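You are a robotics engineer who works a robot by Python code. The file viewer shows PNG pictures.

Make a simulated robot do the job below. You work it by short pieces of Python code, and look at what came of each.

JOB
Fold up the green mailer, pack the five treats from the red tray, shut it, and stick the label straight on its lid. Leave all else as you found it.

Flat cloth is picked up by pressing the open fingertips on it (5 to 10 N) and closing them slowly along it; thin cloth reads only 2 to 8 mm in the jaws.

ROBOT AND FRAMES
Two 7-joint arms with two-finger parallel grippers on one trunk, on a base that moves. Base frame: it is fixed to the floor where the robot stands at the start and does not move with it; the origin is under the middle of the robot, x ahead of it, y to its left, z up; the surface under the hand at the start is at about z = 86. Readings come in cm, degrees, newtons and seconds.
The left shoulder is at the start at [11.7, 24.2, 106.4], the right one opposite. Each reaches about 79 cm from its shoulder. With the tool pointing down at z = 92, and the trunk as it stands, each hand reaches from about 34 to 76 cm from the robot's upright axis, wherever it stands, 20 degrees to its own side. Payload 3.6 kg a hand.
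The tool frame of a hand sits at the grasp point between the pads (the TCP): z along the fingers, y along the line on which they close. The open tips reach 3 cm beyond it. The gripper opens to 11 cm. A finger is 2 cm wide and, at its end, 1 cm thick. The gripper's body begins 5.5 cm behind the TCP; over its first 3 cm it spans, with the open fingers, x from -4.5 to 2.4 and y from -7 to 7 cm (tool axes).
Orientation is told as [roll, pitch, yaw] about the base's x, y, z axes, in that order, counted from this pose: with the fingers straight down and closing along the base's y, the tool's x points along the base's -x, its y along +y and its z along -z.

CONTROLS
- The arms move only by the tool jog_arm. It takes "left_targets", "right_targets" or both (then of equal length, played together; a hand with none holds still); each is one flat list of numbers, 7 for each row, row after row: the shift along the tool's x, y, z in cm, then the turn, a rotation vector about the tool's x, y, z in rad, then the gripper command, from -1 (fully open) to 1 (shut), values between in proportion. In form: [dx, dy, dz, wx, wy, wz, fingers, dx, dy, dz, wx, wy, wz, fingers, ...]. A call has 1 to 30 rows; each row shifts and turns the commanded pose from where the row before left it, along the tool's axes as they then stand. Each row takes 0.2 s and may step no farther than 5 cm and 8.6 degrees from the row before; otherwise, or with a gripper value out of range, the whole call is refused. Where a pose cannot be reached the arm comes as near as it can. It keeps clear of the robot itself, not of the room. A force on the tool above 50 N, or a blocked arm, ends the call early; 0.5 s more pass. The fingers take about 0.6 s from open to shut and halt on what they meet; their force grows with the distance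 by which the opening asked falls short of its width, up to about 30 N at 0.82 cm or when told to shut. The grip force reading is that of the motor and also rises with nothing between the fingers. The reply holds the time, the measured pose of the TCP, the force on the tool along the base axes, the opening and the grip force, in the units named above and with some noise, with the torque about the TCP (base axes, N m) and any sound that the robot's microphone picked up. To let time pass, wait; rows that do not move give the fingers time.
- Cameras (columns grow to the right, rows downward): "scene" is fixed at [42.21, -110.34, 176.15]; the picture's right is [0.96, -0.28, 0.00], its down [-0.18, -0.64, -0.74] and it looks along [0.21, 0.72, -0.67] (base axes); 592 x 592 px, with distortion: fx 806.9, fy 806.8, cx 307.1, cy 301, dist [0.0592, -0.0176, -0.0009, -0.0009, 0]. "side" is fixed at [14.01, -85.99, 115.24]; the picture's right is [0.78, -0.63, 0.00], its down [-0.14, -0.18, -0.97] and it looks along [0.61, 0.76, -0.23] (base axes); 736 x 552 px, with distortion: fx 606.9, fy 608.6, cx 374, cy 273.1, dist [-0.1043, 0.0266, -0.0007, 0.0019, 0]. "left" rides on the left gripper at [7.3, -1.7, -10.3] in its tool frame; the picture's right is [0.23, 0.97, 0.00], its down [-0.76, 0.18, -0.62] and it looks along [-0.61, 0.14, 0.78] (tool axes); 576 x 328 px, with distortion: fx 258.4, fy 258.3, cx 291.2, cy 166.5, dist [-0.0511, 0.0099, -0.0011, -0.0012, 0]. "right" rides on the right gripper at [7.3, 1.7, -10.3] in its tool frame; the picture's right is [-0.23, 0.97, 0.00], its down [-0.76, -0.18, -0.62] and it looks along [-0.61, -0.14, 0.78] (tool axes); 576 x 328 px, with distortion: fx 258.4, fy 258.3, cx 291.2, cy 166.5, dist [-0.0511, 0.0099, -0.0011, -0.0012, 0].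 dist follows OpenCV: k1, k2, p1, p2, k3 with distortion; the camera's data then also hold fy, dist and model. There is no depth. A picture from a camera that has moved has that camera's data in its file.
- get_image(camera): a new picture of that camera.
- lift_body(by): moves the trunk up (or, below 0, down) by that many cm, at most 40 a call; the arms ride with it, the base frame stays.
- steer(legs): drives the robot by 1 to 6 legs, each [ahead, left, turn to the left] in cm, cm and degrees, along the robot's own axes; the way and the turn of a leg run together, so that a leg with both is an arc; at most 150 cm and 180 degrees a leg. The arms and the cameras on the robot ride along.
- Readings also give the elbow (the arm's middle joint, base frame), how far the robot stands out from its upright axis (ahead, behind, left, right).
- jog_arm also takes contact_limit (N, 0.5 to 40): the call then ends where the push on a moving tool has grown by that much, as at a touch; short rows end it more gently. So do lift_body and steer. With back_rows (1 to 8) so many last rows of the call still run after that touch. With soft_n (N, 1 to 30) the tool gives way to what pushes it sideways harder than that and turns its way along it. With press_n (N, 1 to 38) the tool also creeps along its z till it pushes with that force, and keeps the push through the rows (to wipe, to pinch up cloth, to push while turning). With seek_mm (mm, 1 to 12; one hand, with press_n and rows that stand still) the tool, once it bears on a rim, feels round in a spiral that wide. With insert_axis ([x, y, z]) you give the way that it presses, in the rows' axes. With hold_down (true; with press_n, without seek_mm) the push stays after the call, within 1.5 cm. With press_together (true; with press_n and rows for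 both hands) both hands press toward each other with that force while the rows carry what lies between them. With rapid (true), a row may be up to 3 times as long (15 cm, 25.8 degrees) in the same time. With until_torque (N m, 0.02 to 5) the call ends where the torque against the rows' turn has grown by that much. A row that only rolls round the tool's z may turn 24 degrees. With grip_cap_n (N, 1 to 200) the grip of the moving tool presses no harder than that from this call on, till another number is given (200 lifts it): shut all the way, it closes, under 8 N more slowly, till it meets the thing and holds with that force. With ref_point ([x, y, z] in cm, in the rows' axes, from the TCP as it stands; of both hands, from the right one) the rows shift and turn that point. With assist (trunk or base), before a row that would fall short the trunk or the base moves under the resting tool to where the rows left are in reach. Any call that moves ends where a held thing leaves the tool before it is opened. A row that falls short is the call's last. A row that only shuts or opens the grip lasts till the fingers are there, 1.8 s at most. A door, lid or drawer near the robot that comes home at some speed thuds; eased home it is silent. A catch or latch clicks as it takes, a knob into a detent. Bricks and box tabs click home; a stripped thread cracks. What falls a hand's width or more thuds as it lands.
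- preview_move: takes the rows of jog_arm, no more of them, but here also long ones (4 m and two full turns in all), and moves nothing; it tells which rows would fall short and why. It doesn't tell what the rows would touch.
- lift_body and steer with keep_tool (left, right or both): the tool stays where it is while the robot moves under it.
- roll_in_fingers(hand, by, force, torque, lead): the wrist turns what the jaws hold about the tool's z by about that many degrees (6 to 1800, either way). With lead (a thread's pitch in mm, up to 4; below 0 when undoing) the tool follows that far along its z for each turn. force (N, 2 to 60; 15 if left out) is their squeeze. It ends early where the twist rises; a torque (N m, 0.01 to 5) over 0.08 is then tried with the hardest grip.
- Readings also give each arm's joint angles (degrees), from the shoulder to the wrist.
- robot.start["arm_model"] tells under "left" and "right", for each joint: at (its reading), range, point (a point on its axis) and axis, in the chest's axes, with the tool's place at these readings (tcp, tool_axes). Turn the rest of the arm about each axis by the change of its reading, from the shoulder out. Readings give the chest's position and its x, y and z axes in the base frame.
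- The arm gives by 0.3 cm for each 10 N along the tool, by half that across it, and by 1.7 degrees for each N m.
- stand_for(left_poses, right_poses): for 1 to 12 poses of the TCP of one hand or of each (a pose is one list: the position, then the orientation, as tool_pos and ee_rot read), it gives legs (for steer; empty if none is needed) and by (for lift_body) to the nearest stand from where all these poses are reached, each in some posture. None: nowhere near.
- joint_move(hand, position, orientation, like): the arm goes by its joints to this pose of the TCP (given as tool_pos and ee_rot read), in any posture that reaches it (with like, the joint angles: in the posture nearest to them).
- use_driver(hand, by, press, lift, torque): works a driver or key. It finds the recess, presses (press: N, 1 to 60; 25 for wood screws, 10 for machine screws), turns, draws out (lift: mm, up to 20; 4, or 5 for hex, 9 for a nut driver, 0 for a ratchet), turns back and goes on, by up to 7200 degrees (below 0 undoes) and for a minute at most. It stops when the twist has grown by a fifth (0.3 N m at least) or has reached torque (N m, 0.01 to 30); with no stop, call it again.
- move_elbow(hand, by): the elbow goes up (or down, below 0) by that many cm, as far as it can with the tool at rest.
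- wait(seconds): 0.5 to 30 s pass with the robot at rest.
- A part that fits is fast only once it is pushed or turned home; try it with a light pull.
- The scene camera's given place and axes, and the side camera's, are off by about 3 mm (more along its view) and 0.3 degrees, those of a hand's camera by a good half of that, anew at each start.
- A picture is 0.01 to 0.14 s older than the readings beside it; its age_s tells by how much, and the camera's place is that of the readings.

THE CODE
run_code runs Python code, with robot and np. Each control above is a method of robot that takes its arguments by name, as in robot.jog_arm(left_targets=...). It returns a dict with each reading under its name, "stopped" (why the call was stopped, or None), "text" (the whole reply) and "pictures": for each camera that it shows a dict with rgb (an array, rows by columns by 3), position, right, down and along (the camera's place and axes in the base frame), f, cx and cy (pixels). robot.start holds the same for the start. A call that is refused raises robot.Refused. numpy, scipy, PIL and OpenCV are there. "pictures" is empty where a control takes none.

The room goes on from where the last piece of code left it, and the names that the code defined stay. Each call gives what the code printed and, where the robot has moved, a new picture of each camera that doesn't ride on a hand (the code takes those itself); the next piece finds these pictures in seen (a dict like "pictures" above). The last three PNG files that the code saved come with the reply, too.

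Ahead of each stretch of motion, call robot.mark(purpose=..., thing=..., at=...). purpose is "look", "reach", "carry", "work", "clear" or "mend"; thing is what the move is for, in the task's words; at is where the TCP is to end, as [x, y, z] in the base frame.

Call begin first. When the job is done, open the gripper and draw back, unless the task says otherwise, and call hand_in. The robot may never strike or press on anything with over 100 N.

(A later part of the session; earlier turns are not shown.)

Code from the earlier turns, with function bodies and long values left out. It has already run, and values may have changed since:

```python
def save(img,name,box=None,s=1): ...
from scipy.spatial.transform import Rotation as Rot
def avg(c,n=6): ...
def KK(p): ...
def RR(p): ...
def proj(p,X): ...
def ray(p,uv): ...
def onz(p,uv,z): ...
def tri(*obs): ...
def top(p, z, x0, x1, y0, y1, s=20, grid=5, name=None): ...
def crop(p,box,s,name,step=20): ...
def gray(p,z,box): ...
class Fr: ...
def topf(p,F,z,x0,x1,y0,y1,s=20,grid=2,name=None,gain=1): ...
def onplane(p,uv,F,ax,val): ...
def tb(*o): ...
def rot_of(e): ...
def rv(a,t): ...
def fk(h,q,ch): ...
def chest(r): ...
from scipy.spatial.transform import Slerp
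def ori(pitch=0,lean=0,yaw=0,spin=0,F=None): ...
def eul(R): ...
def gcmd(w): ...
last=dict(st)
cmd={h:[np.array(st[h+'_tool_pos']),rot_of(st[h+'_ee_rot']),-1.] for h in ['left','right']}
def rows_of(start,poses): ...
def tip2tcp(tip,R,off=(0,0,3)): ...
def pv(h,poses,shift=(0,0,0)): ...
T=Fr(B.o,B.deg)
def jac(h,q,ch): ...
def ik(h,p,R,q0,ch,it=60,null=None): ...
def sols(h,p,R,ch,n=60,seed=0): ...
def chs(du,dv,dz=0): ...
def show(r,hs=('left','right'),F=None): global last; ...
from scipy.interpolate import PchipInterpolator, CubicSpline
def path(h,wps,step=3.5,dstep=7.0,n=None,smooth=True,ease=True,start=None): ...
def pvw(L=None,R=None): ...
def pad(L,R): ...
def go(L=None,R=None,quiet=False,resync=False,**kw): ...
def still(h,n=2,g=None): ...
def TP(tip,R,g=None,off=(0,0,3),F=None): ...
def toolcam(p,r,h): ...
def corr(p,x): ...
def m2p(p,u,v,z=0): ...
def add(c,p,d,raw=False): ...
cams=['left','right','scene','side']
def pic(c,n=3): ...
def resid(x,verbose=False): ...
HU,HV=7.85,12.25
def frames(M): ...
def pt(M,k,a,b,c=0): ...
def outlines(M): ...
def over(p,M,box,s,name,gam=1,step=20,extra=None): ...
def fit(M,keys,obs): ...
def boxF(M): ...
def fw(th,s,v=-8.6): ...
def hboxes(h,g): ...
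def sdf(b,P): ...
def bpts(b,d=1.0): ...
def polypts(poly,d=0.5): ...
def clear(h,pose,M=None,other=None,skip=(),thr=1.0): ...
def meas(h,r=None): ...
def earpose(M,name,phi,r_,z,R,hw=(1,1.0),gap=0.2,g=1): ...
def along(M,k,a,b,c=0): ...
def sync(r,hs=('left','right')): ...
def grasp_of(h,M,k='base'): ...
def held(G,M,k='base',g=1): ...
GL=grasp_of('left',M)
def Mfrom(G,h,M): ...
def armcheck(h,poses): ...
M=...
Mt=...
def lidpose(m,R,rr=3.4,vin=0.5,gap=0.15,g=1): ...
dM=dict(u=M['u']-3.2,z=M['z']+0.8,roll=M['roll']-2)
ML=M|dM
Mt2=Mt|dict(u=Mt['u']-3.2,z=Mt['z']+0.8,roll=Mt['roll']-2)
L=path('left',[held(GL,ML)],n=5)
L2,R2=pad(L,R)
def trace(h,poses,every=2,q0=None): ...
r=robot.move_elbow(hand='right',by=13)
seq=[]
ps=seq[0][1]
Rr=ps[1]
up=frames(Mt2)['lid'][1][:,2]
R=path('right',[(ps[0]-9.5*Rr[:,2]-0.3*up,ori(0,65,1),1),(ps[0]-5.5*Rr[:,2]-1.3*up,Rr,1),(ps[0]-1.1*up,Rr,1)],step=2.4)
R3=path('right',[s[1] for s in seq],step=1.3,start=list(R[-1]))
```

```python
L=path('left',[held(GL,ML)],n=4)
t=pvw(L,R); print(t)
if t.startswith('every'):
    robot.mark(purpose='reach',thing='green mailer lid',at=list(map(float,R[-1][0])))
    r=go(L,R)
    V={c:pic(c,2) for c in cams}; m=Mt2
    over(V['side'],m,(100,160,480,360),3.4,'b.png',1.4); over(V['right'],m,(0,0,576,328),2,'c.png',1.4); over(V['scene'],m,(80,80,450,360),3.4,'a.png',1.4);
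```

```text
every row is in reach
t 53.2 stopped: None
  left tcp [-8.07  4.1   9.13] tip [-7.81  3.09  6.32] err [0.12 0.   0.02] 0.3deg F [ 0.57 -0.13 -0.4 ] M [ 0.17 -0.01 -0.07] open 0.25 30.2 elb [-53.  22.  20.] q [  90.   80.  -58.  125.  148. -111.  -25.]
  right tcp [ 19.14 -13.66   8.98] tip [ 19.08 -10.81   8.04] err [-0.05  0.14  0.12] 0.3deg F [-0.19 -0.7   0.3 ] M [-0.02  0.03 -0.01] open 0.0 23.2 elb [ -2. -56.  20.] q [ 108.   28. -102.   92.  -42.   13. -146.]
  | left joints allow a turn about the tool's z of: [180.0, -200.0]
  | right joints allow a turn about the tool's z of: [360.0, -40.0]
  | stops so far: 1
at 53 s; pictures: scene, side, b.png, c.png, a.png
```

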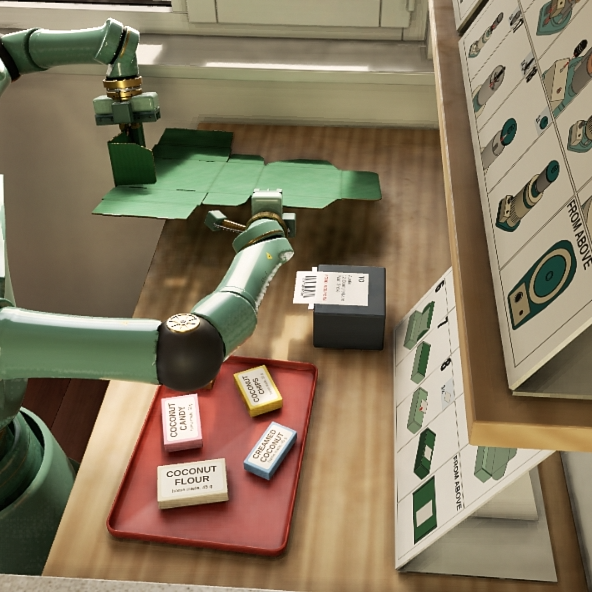

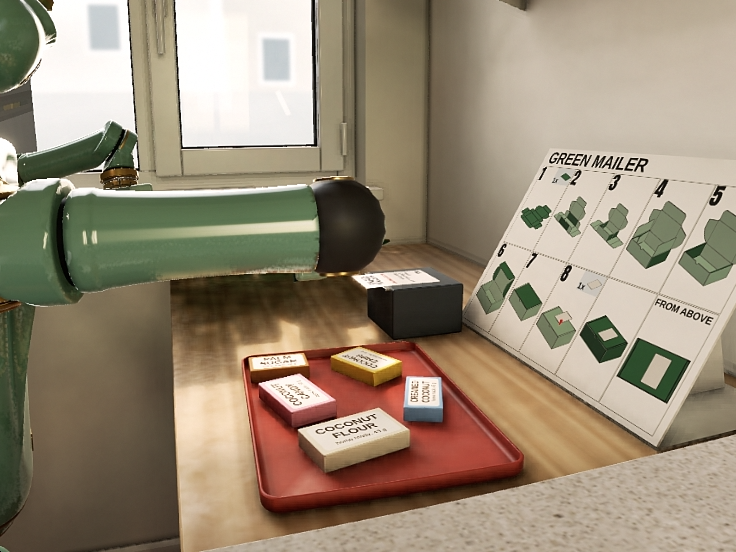

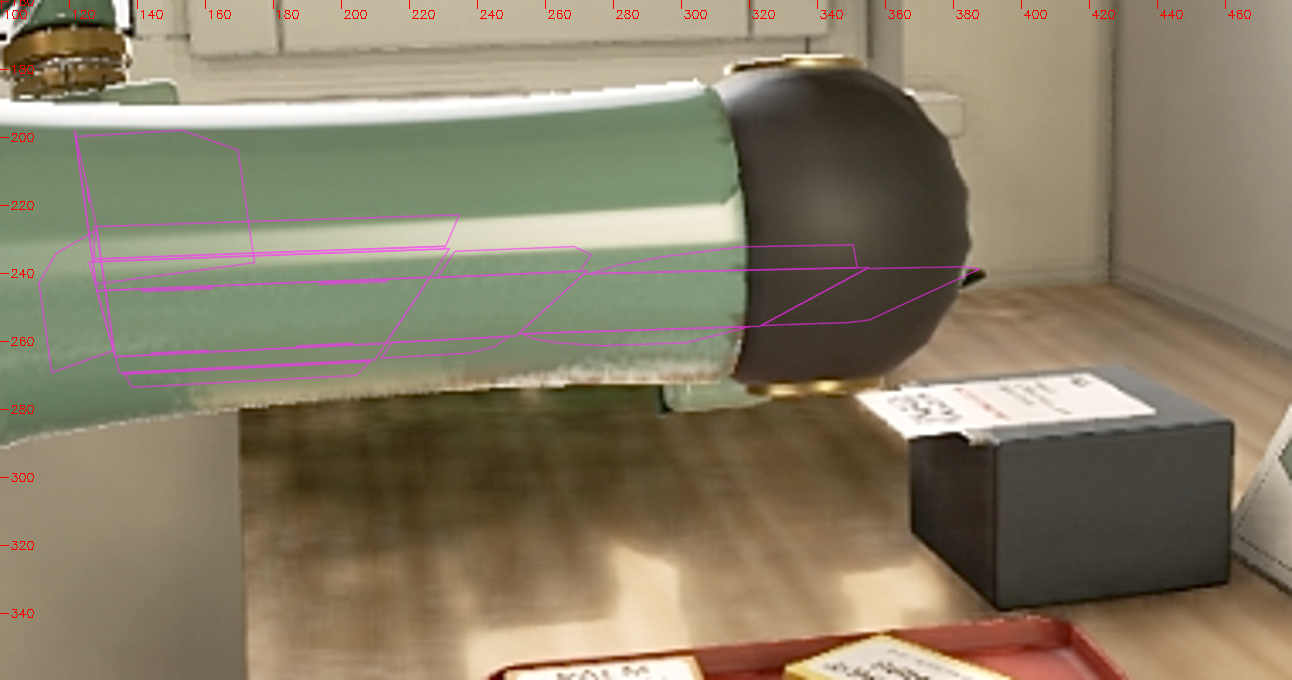

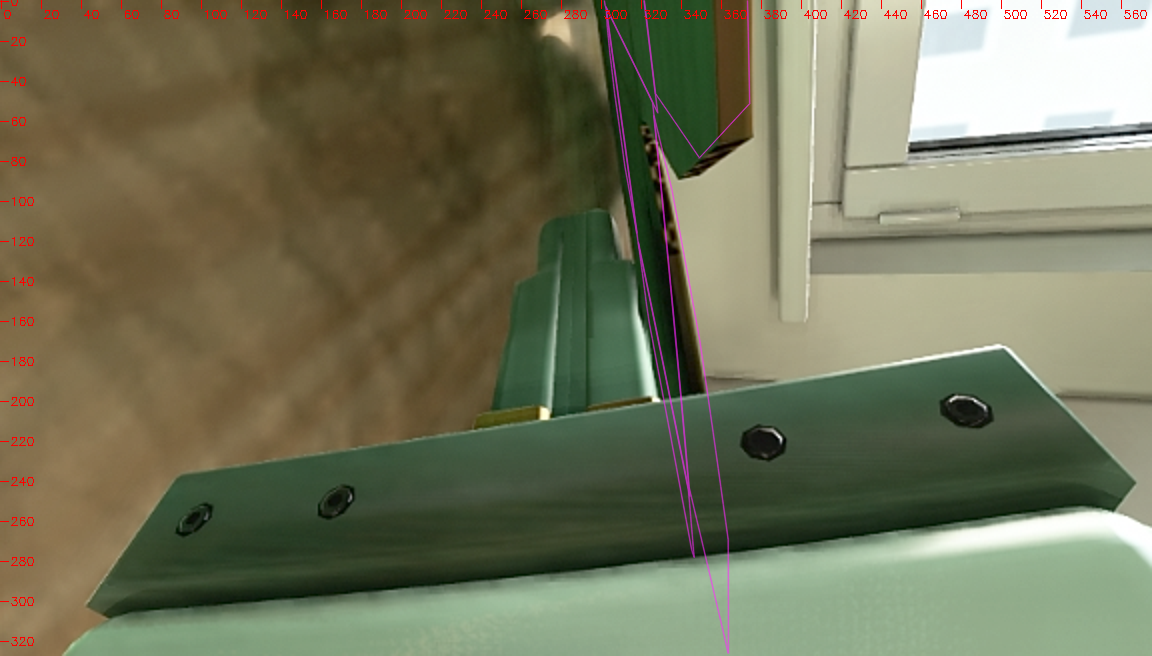

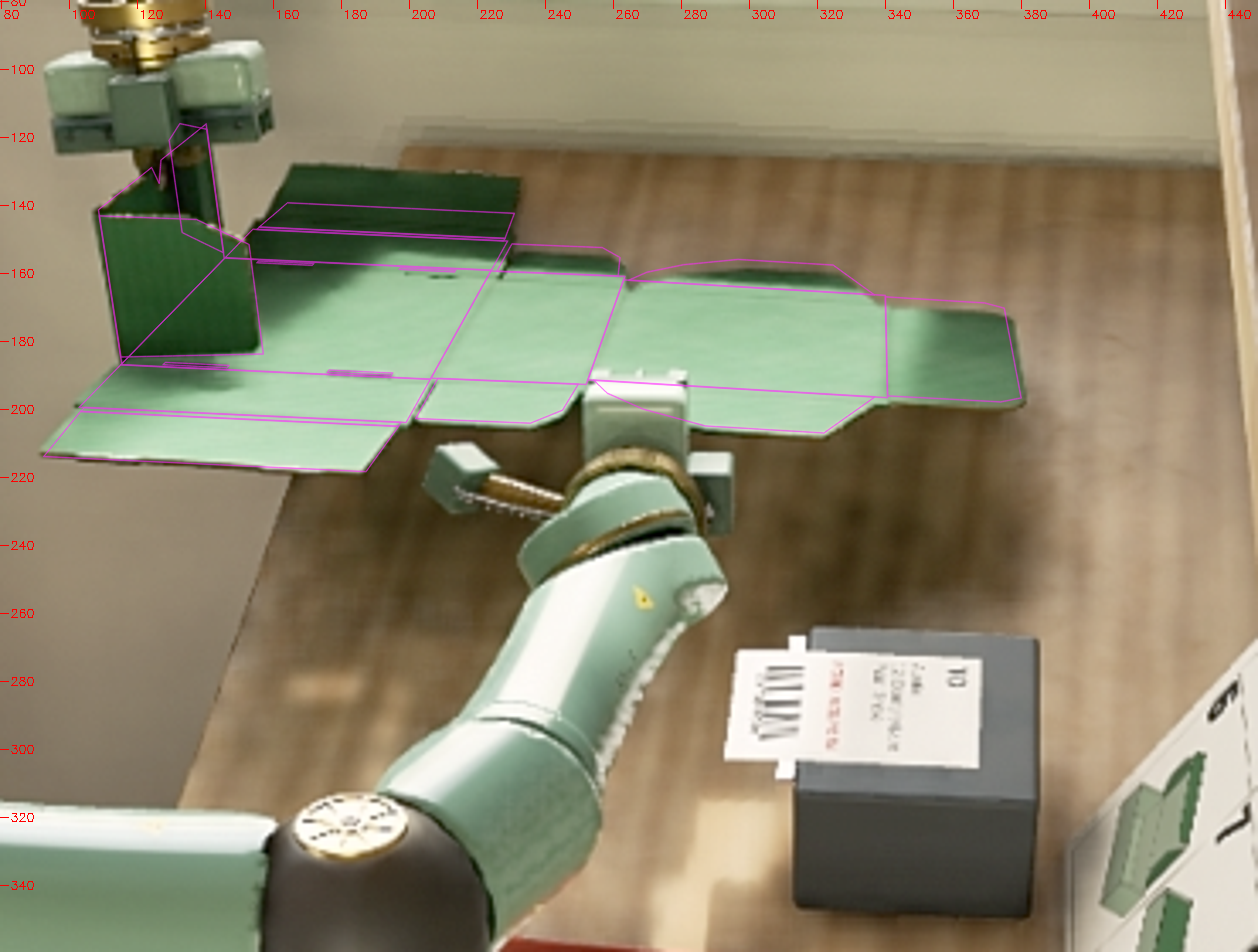

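```python
def path2(Lw,Rw,step=1.5,dstep=5):
    def cost(a,b): return max(np.linalg.norm(a[0]-b[0])/step,np.degrees(Rot.from_matrix(a[1].T@b[1]).magnitude())/dstep,1e-3)
    Lw=[tuple(cmd['left'])]+Lw; Rw=[tuple(cmd['right'])]+Rw
    t=np.r_[0,np.cumsum([max(cost(Lw[i],Lw[i+1]),cost(Rw[i],Rw[i+1])) for i in range(len(Lw)-1)])]
    n=int(np.ceil(t[-1]*1.1)); v=np.ones(n); v[0]=.6; v[-1]=.5; s=np.minimum(np.cumsum(v)/v.sum()*t[-1],t[-1]); out=[]
    for Wp in (Lw,Rw):
        Pq=PchipInterpolator(t,np.array([w[0] for w in Wp]))(s); Rq=Slerp(t,Rot.from_matrix(np.array([w[1] for w in Wp])))(s).as_matrix(); G=np.interp(s,t,[w[2] for w in Wp])
        out.append([(Pq[i],Rq[i],float(G[i])) for i in range(n)])
    return out
def Lheld(m): return held(GL,ML|dict(z=m['z']+(ML['z']-Mt2['z'])*m['z']/Mt2['z']+0.03,roll=m['roll']*ML['roll']/Mt2['roll'],pitch=0))
L,R=path2([Lheld(s[0]) for s in seq[:5]],[s[1] for s in seq[:5]],step=1.1,dstep=2.5)
t=pvw(L,R); print(len(L),t); print(armcheck('right',R))
if t.startswith('every'):
    robot.mark(purpose='work',thing='green mailer back wall',at=list(map(float,R[-1][0])))
    r=go(L+[L[-1]]*2,R+[R[-1]]*2)
    V={c:pic(c,2) for c in cams}; m=seq[4][0]
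    over(V['side'],m,(80,80,480,360),3,'b.png',1.4); over(V['right'],m,(0,0,576,328),2,'c.png',1.4); over(V['scene'],m,(80,40,450,360),3.2,'a.png',1.4);
```

```text
14 every row is in reach
right elbow [ -3. -58.  14.]..[ -2. -56.  21.] clear (4.7, 'disp') ikerr 0.000 q [  94.   32.  -86.  100.  -44.   17. -156.]
t 56.4 stopped: None
  left tcp [-8.12  3.25  3.3 ] tip [-7.81  3.21  0.32] err [ 0.06 -0.03  0.19] 1.4deg F [-0.28 -0.41  3.5 ] M [-0.49 -0.7  -0.21] open 0.24 29.8 elb [-50.  22.  18.] q [  86.   75.  -64.  136.  126. -115.  -11.]
  right tcp [ 13.1  -14.21  10.81] tip [ 12.57 -11.29  10.37] err [-0.01 -0.13 -0.07] 0.5deg F [ 1.3  -0.09 -3.  ] M [-0.07 -0.07 -0.03] open 0.0 23.4 elb [ -2. -58.  14.] q [  92.   31.  -84.  100.  -50.   19. -152.]
  | left joints allow a turn about the tool's z of: [190.0, -180.0]
  | right joints allow a turn about the tool's z of: [360.0, -30.0]
  | stops so far: 1
at 56 s; pictures: scene, side, b.png, c.png, a.png
```

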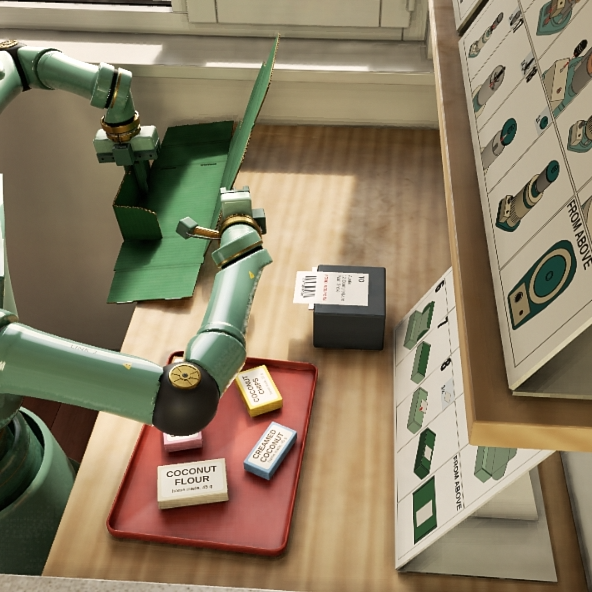

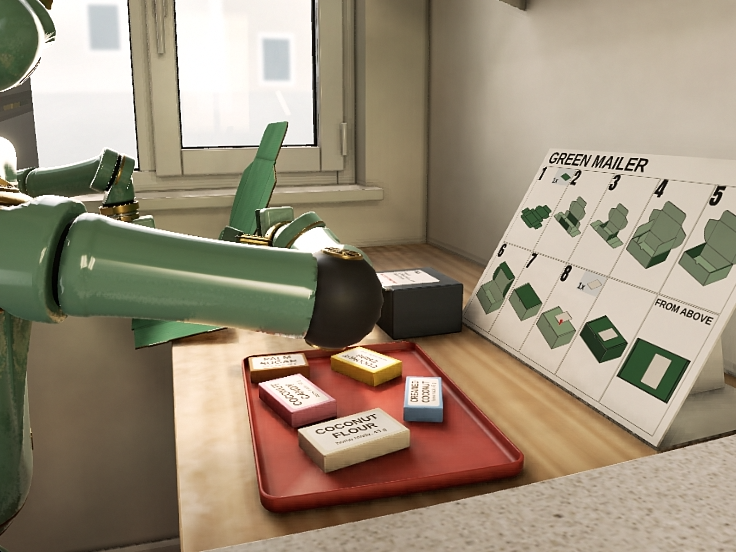

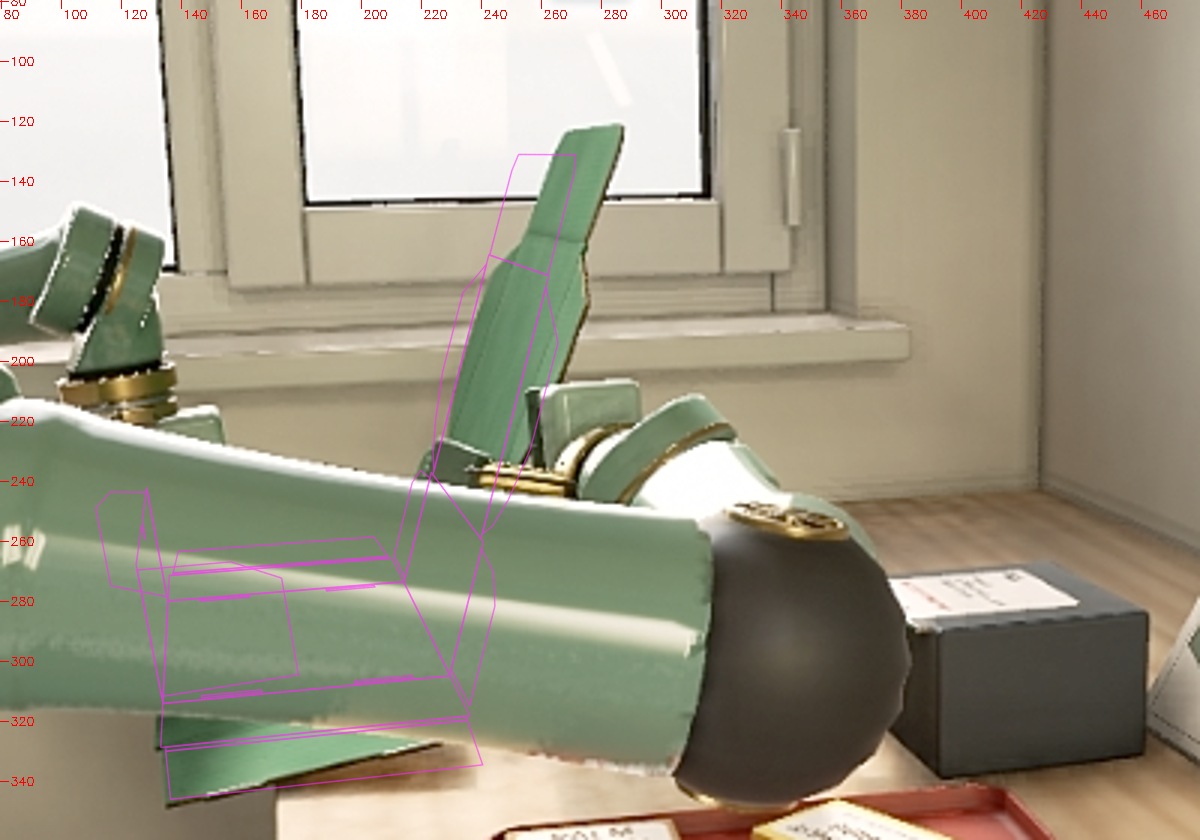

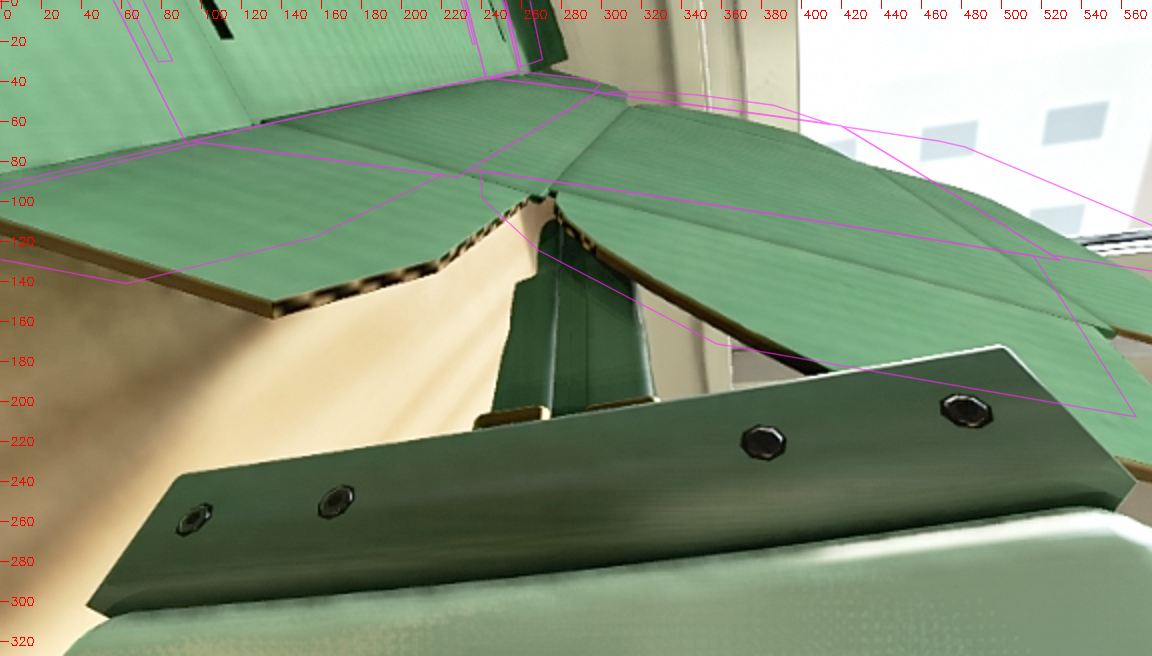

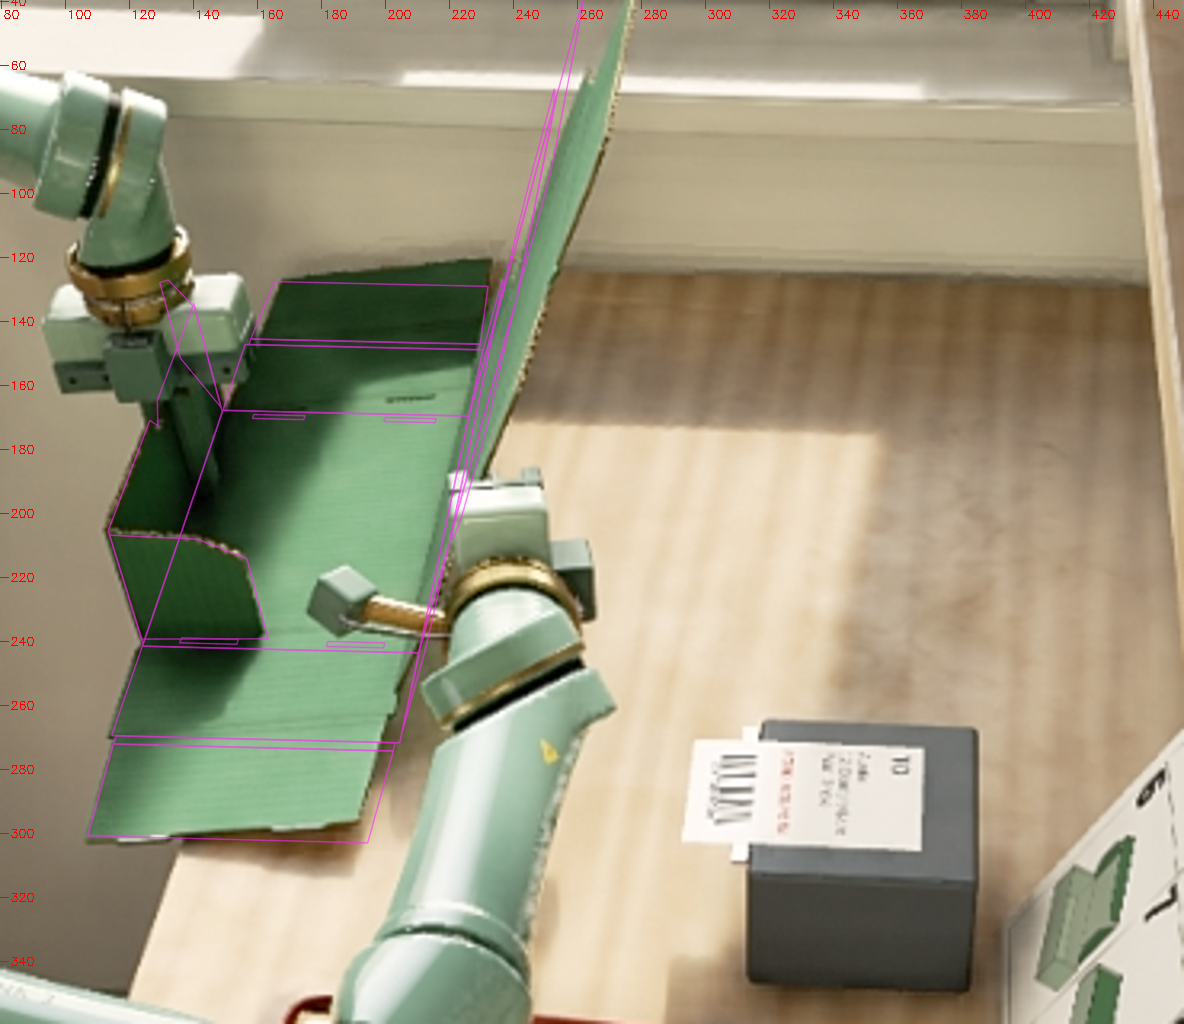

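```python
m0=seq[4][0]|dict(pitch=-8,z=1,K=62)
Mk=fit(m0,['u','v','yaw','z','pitch','roll','K','lid'],[(V['scene'],'IL',7.45,-7.3,(233,120.5)),(V['scene'],'IR',7.45,7.3,(191,295.5)),(V['scene'],'IR',7.45,-7.3,(106.5,303)),(V['scene'],'base',4.17,11.63,(208,164)),(V['side'],'IR',7.45,-7.3,(135,348)),(V['side'],'lid',15.35,-11.15,(274,160)),(V['side'],'lid',15.35,11.15,(254,157.5)),(V['right'],'eKR',7.4,5.9,(137,151)),(V['right'],'lid',0,-11.15,(275,96)),(V['right'],'K',0,-12.05,(131,61)),(V['right'],'lid',0,11.15,(314,52))])
Mk['F']=85-Mk['pitch']
o,Q=frames(Mk)['lid']; p,Rr,_=meas('right'); print('tip in lid frame',Q.T@(p+3*Rr[:,2]-o)); print(T.l(pt(Mk,'base',-HU,0)),T.l(pt(Mk,'base',HU,0)))
over(V['side'],Mk,(80,80,480,360),3,'b.png',1.4); over(V['right'],Mk,(0,0,576,328),2,'c.png',1.4); over(V['scene'],Mk,(80,20,450,360),3.2,'a.png',1.4);
```

```text
{'u': -15.86, 'v': 3.1, 'yaw': 1.2, 'z': 0.79, 'pitch': -11.68, 'roll': -0.57, 'K': 53.51, 'lid': 3.25} res [ 0.4  0.   0.5 -4.6  1.5 -1.5  0.4 -0.   2.1 -0.   0.3  0.6 -0.3 -1.  -0.1  0.2  0.1 -0.7 -0.8 -1.1  0.   0.9]
tip in lid frame [  1.09 -11.36  -1.11]
[-23.55   2.94  -0.6 ] [-8.18  3.27  2.58]
at 56 s; pictures: b.png, c.png, a.png
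```

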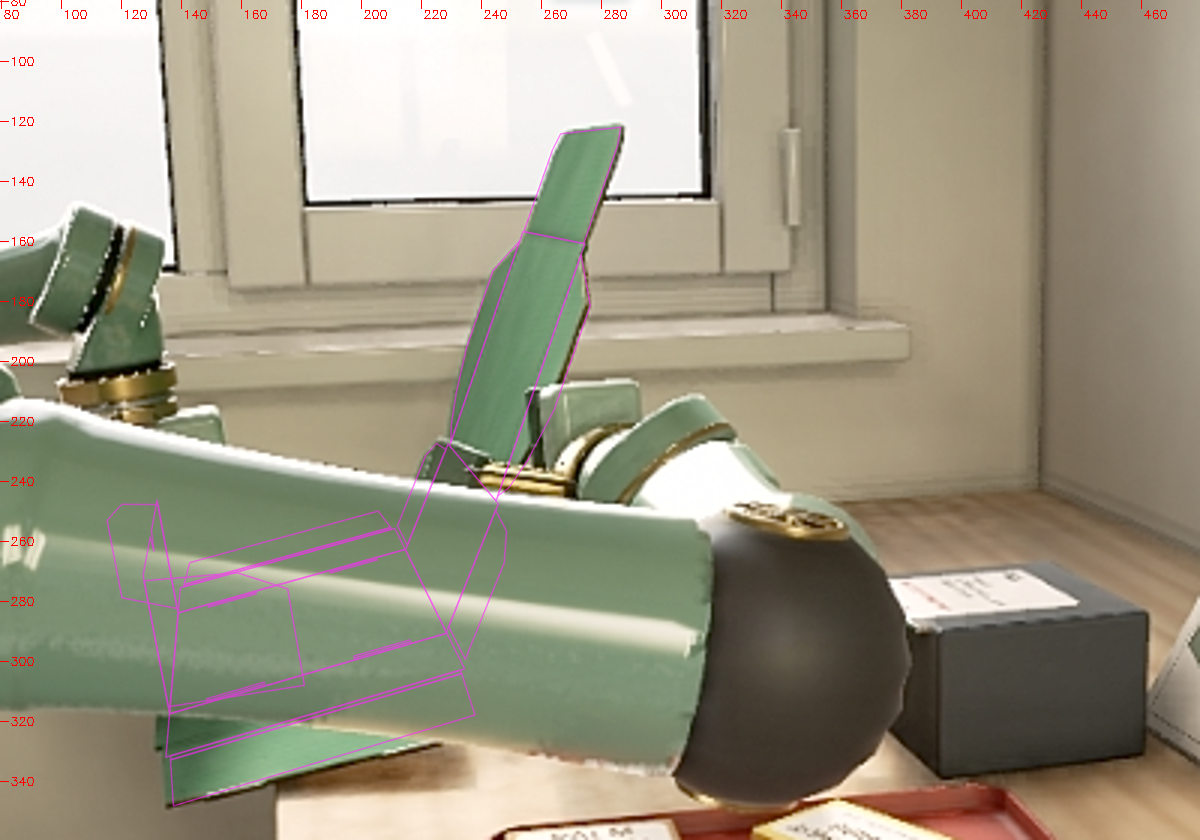

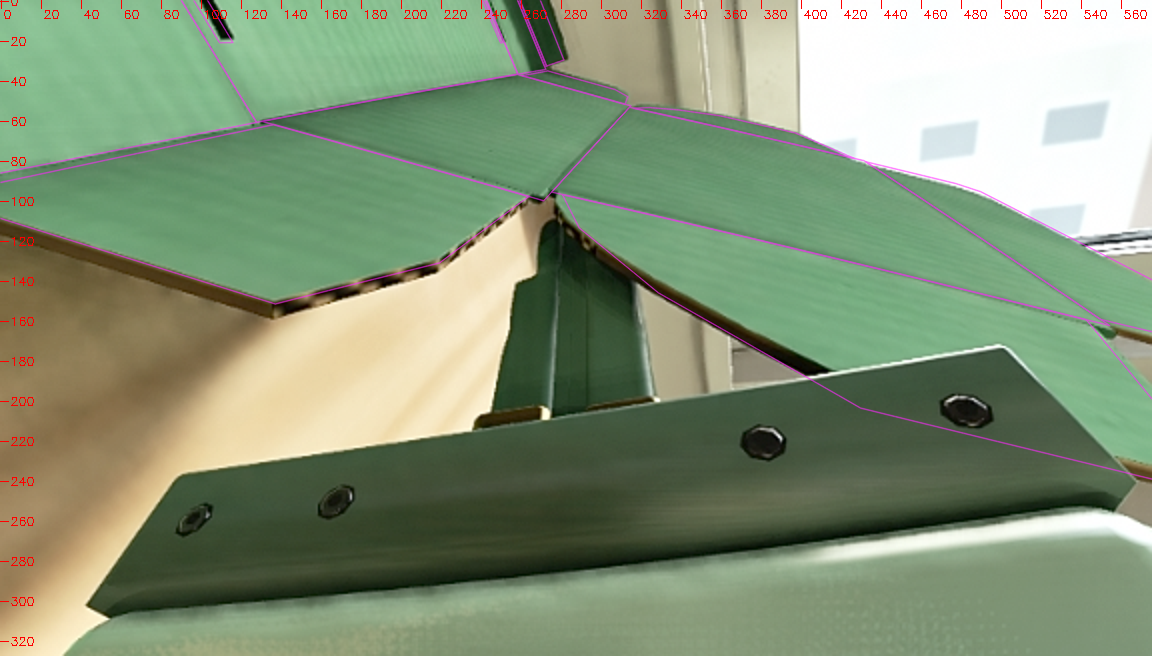

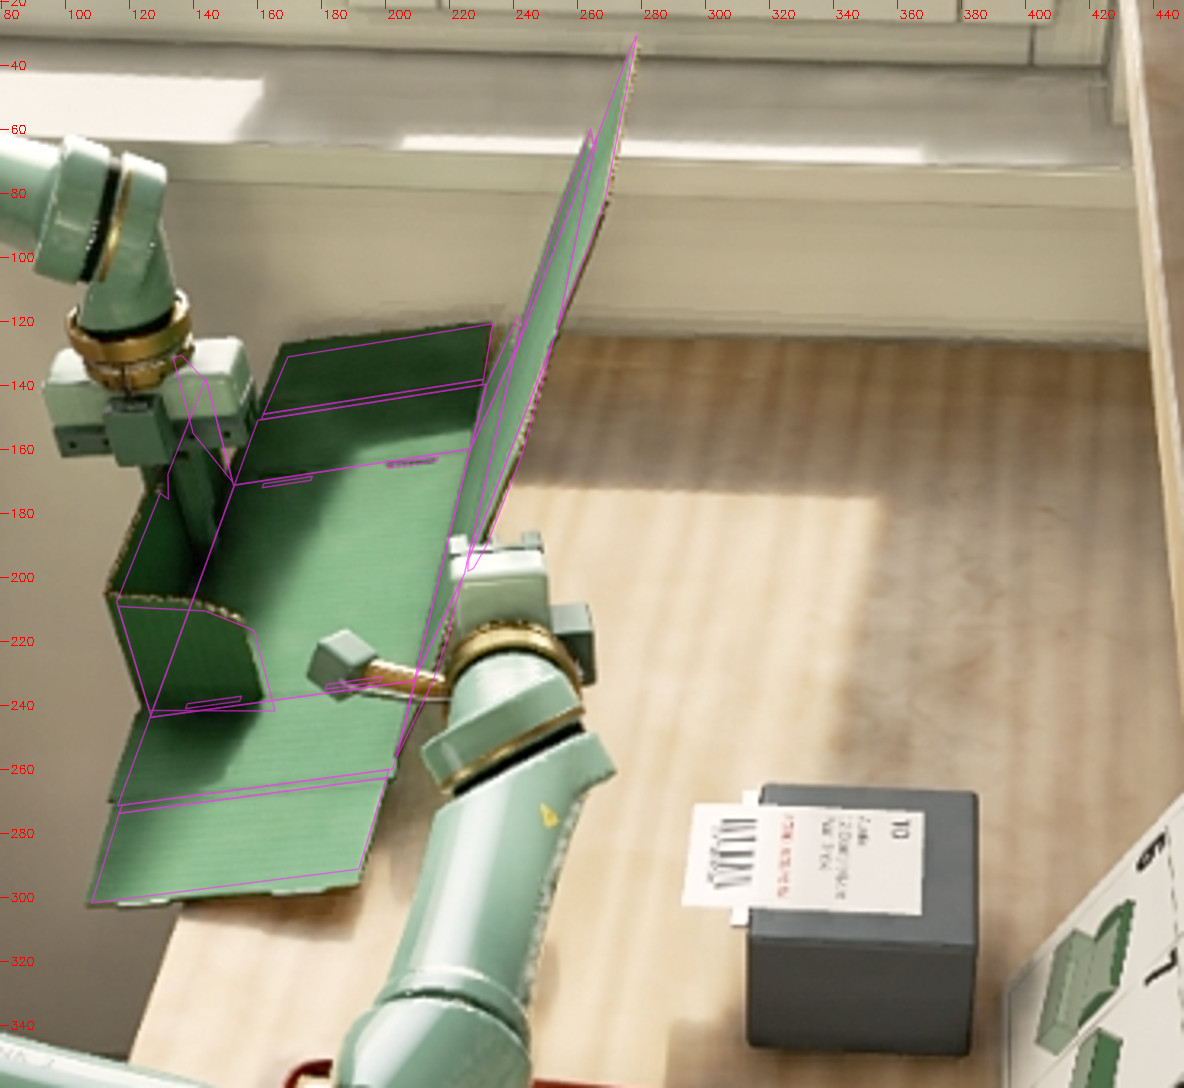

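```python
Mflat=ML|dict(z=0,roll=0,pitch=0,yaw=1.5,F=85); Mflat['u']=-16.15; Mflat['v']=3.05
def tilt(m,deg):
    a=np.radians(deg); return m|dict(pitch=-deg,z=m['z']+HU*np.sin(a)+0.1*deg/8,u=m['u']-HU*(1-np.cos(a)),F=85+deg)
mchk=tilt(Mflat,8.3)|dict(K=57,lid=3); print(T.l(pt(mchk,'lid',0,-11.15)),T.l(pt(Mk,'lid',0,-11.15)))
B=boxF(Mflat)
seq2=[]
for tl,K,lean,yaw,vin in [(8,70,79,15,-0.1),(7,85,74,18,0.2),(4,102,67,16,0.7),(1,119,60,11,1.0),(0,136,55,6,1.0)]:
    m=tilt(Mflat,tl)|dict(K=K,lid=1)
    ps=lidpose(m,ori(0,lean,yaw),rr=1.1,vin=vin); seq2.append((m,ps))
    print(K,T.l(ps[0]+3*ps[1][:,2]),clear('right',ps,m,meas('left'),thr=1.5,skip=('tip',)))
R=path('right',[s[1] for s in seq2],step=1.1,dstep=3)
t=pvw(None,R); print(len(R),t); print(armcheck('right',R))
```

```text
[-4.88 -7.81  9.75] [-4.66 -7.75  9.86]
70 [-4.9  -7.91 11.02] {'fin-1/eKR': 1.4, 'fin-1/dR': 0.9, 'fin+1/dR': 0.6, 'body/dR': 0.2}
85 [-7.23 -7.67 11.26] {'fin-1/eKR': 1.2, 'fin-1/dR': 1.0, 'fin+1/dR': 0.9, 'body/dR': 1.3}
102 [-9.29 -7.22 10.38] {'fin-1/eKR': 1.4, 'fin-1/dR': 1.0, 'fin+1/dR': 1.2}
119 [-11.31  -6.98   9.02] {'fin-1/dR': 0.9}
136 [-13.51  -7.03   7.53] {'fin-1/dR': 1.0}
14 every row is in reach
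right elbow [-10. -58.  14.]..[ -2. -46.  39.] clear (6.6, 'disp') ikerr 0.000 q [ 147.    5. -133.  116.  -39.  -12. -100.]
at 56 s; pictures: scene, side
```

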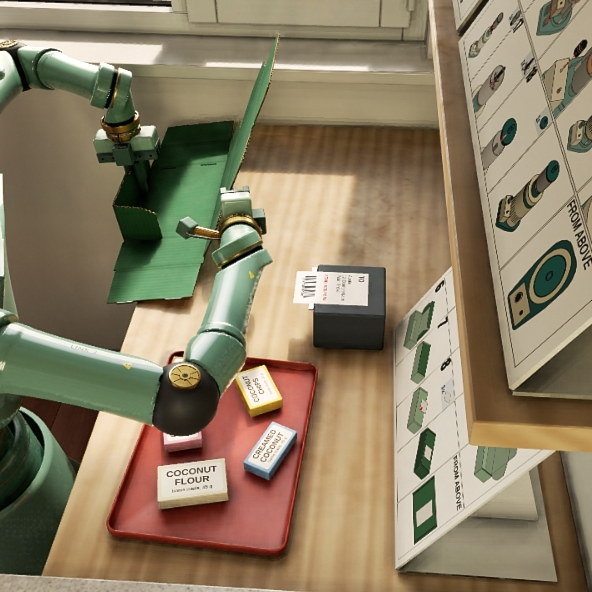

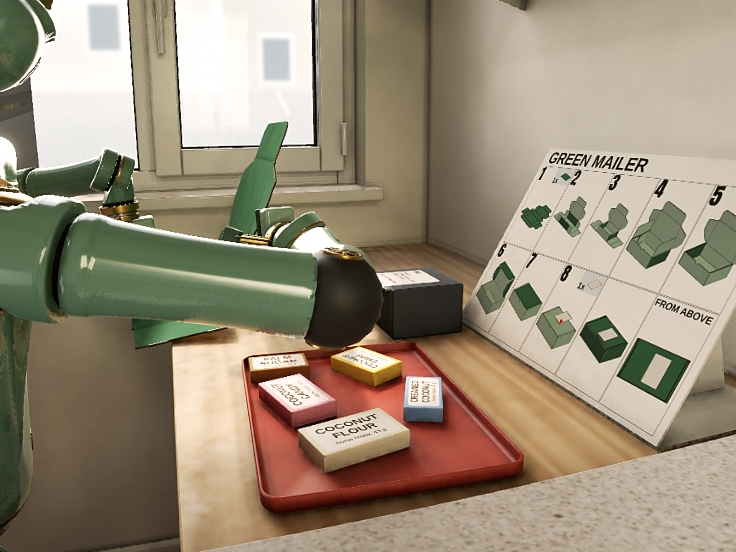

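```python
R=path('right',[s[1] for s in seq2[:4]],step=1.1,dstep=3)
robot.mark(purpose='work',thing='green mailer back wall',at=list(map(float,seq2[-1][1][0])))
r=go(None,R); show(r,['left'])
V={c:pic(c,2) for c in cams}; m=seq2[3][0]
over(V['side'],m,(40,80,440,360),3,'b.png',1.4); over(V['right'],m,(0,0,576,328),2,'c.png',1.4); over(V['scene'],m,(40,20,410,360),3.2,'a.png',1.4);
```

```text
t 59.1 stopped: None
  right tcp [  4.96 -12.7   10.47] tip [  4.45 -10.16   8.96] err [-0.12  0.    0.05] 0.5deg F [ 2.94 -0.59  0.9 ] M [-0.01 -0.03 -0.01] open 0.0 23.1 elb [ -5. -51.  33.] q [ 134.   17. -122.  112.  -53.    2. -109.]
  | right joints allow a turn about the tool's z of: [360.0, -90.0]
  | stops so far: 1
t 59.1 stopped: None
  left tcp [-8.16  3.32  3.05] tip [-7.93  3.33  0.06] err [ 0.01  0.17 -0.06] 0.9deg F [-2.51  1.47 -2.6 ] M [ 0.1   0.1  -0.26] open 0.23 30.7 elb [-49.  22.  18.] q [  86.   74.  -65.  136.  127. -117.   -9.]
  | right joints allow a turn about the tool's z of: [360.0, -90.0]
  | stops so far: 1
at 59 s; pictures: scene, side, b.png, c.png, a.png
```

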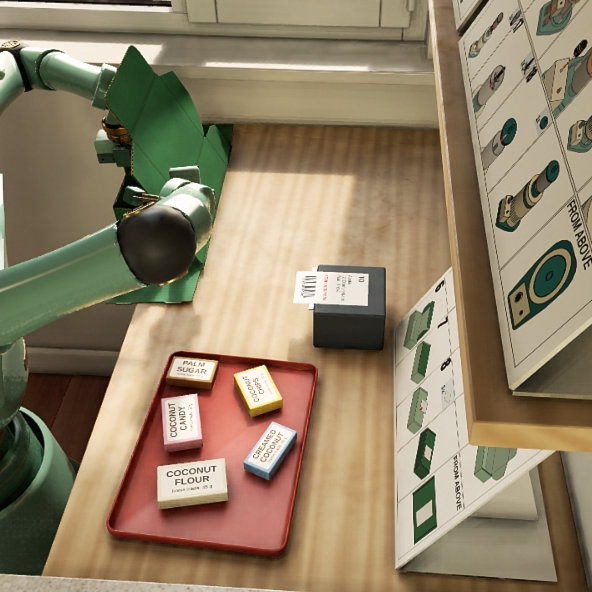

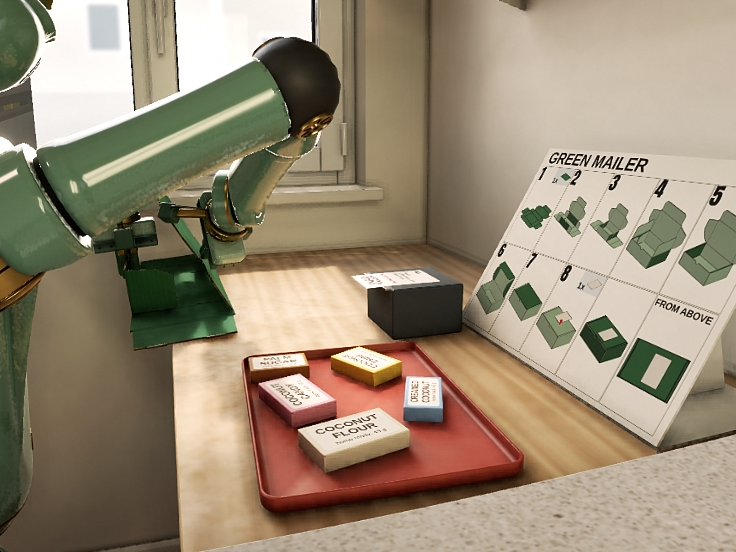

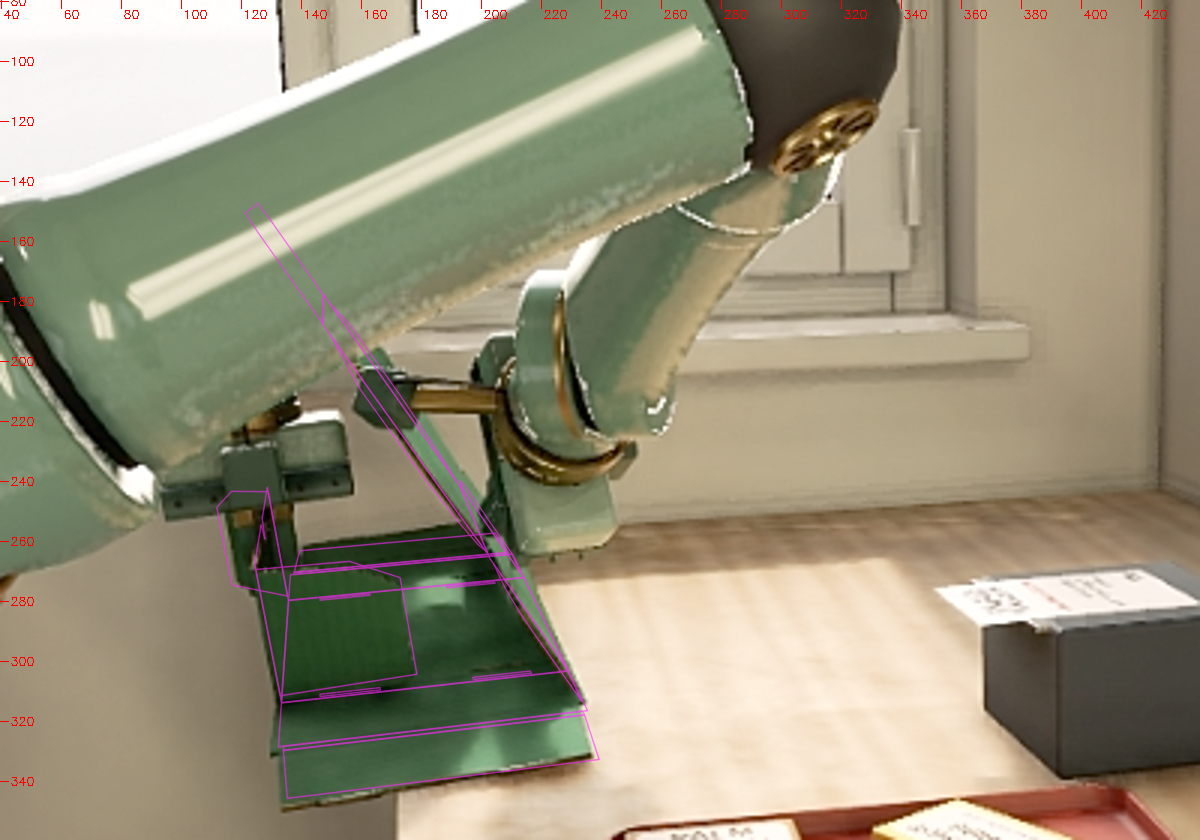

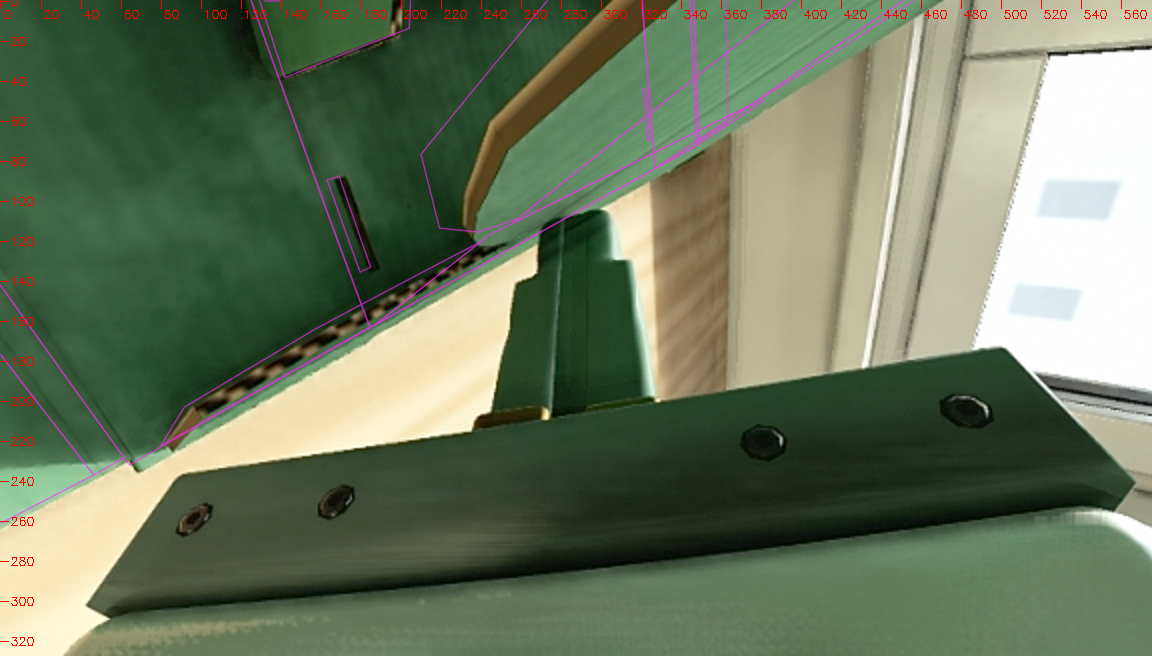

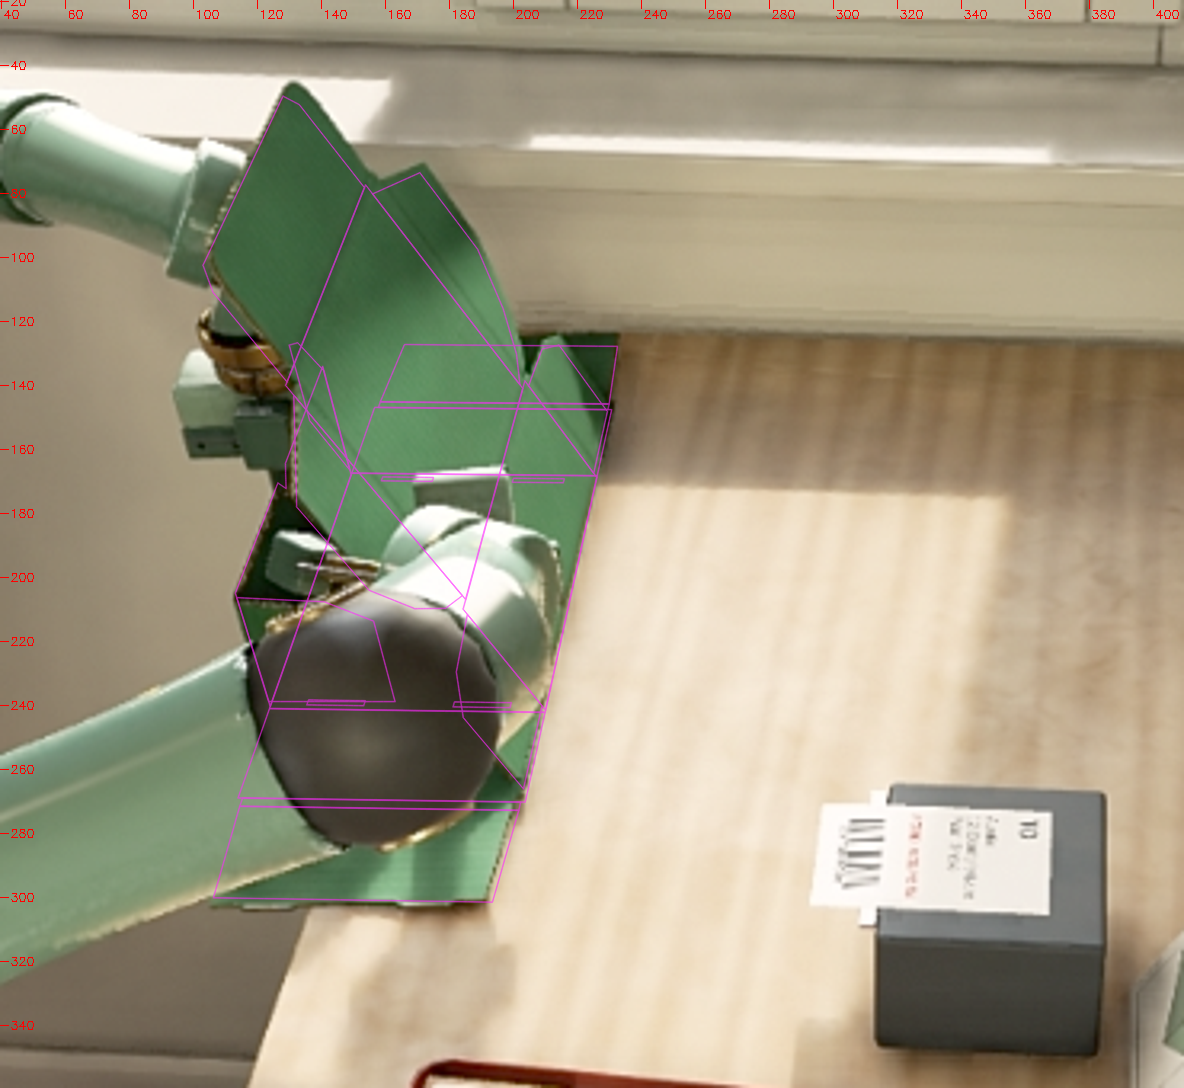

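```python
R=path('right',[seq2[4][1]],n=4)
r=go(None,R+[R[-1]]*4); show(r,['left'])
V={c:pic(c,2) for c in cams}; m=seq2[4][0]|dict(lid=-15)
over(V['side'],m,(40,80,440,360),3,'b.png',1.4); over(V['right'],m,(0,0,576,328),2,'c.png',1.4); over(V['scene'],m,(40,20,410,360),3.2,'a.png',1.4);
```

```text
t 60.7 stopped: None
  right tcp [  2.87 -12.71   9.21] tip [  2.64 -10.27   7.48] err [ 0.24 -0.12  0.06] 0.6deg F [ 7.74 -5.09  2.4 ] M [-0.08 -0.16 -0.13] open 0.0 23.5 elb [-10. -46.  40.] q [ 148.    5. -133.  117.  -38.  -12. -100.]
  | right joints allow a turn about the tool's z of: [360.0, -110.0]
  | stops so far: 1
t 60.7 stopped: None
  left tcp [-8.25  3.35  3.09] tip [-8.03  3.38  0.1 ] err [-0.07  0.2  -0.02] 1.6deg F [-6.32  5.88 -1.8 ] M [ 0.07  0.24 -0.65] open 0.3 29.7 elb [-49.  22.  18.] q [  86.   74.  -65.  136.  128. -118.  -10.]
  | right joints allow a turn about the tool's z of: [360.0, -110.0]
  | stops so far: 1
at 61 s; pictures: scene, side, b.png, c.png, a.png
```

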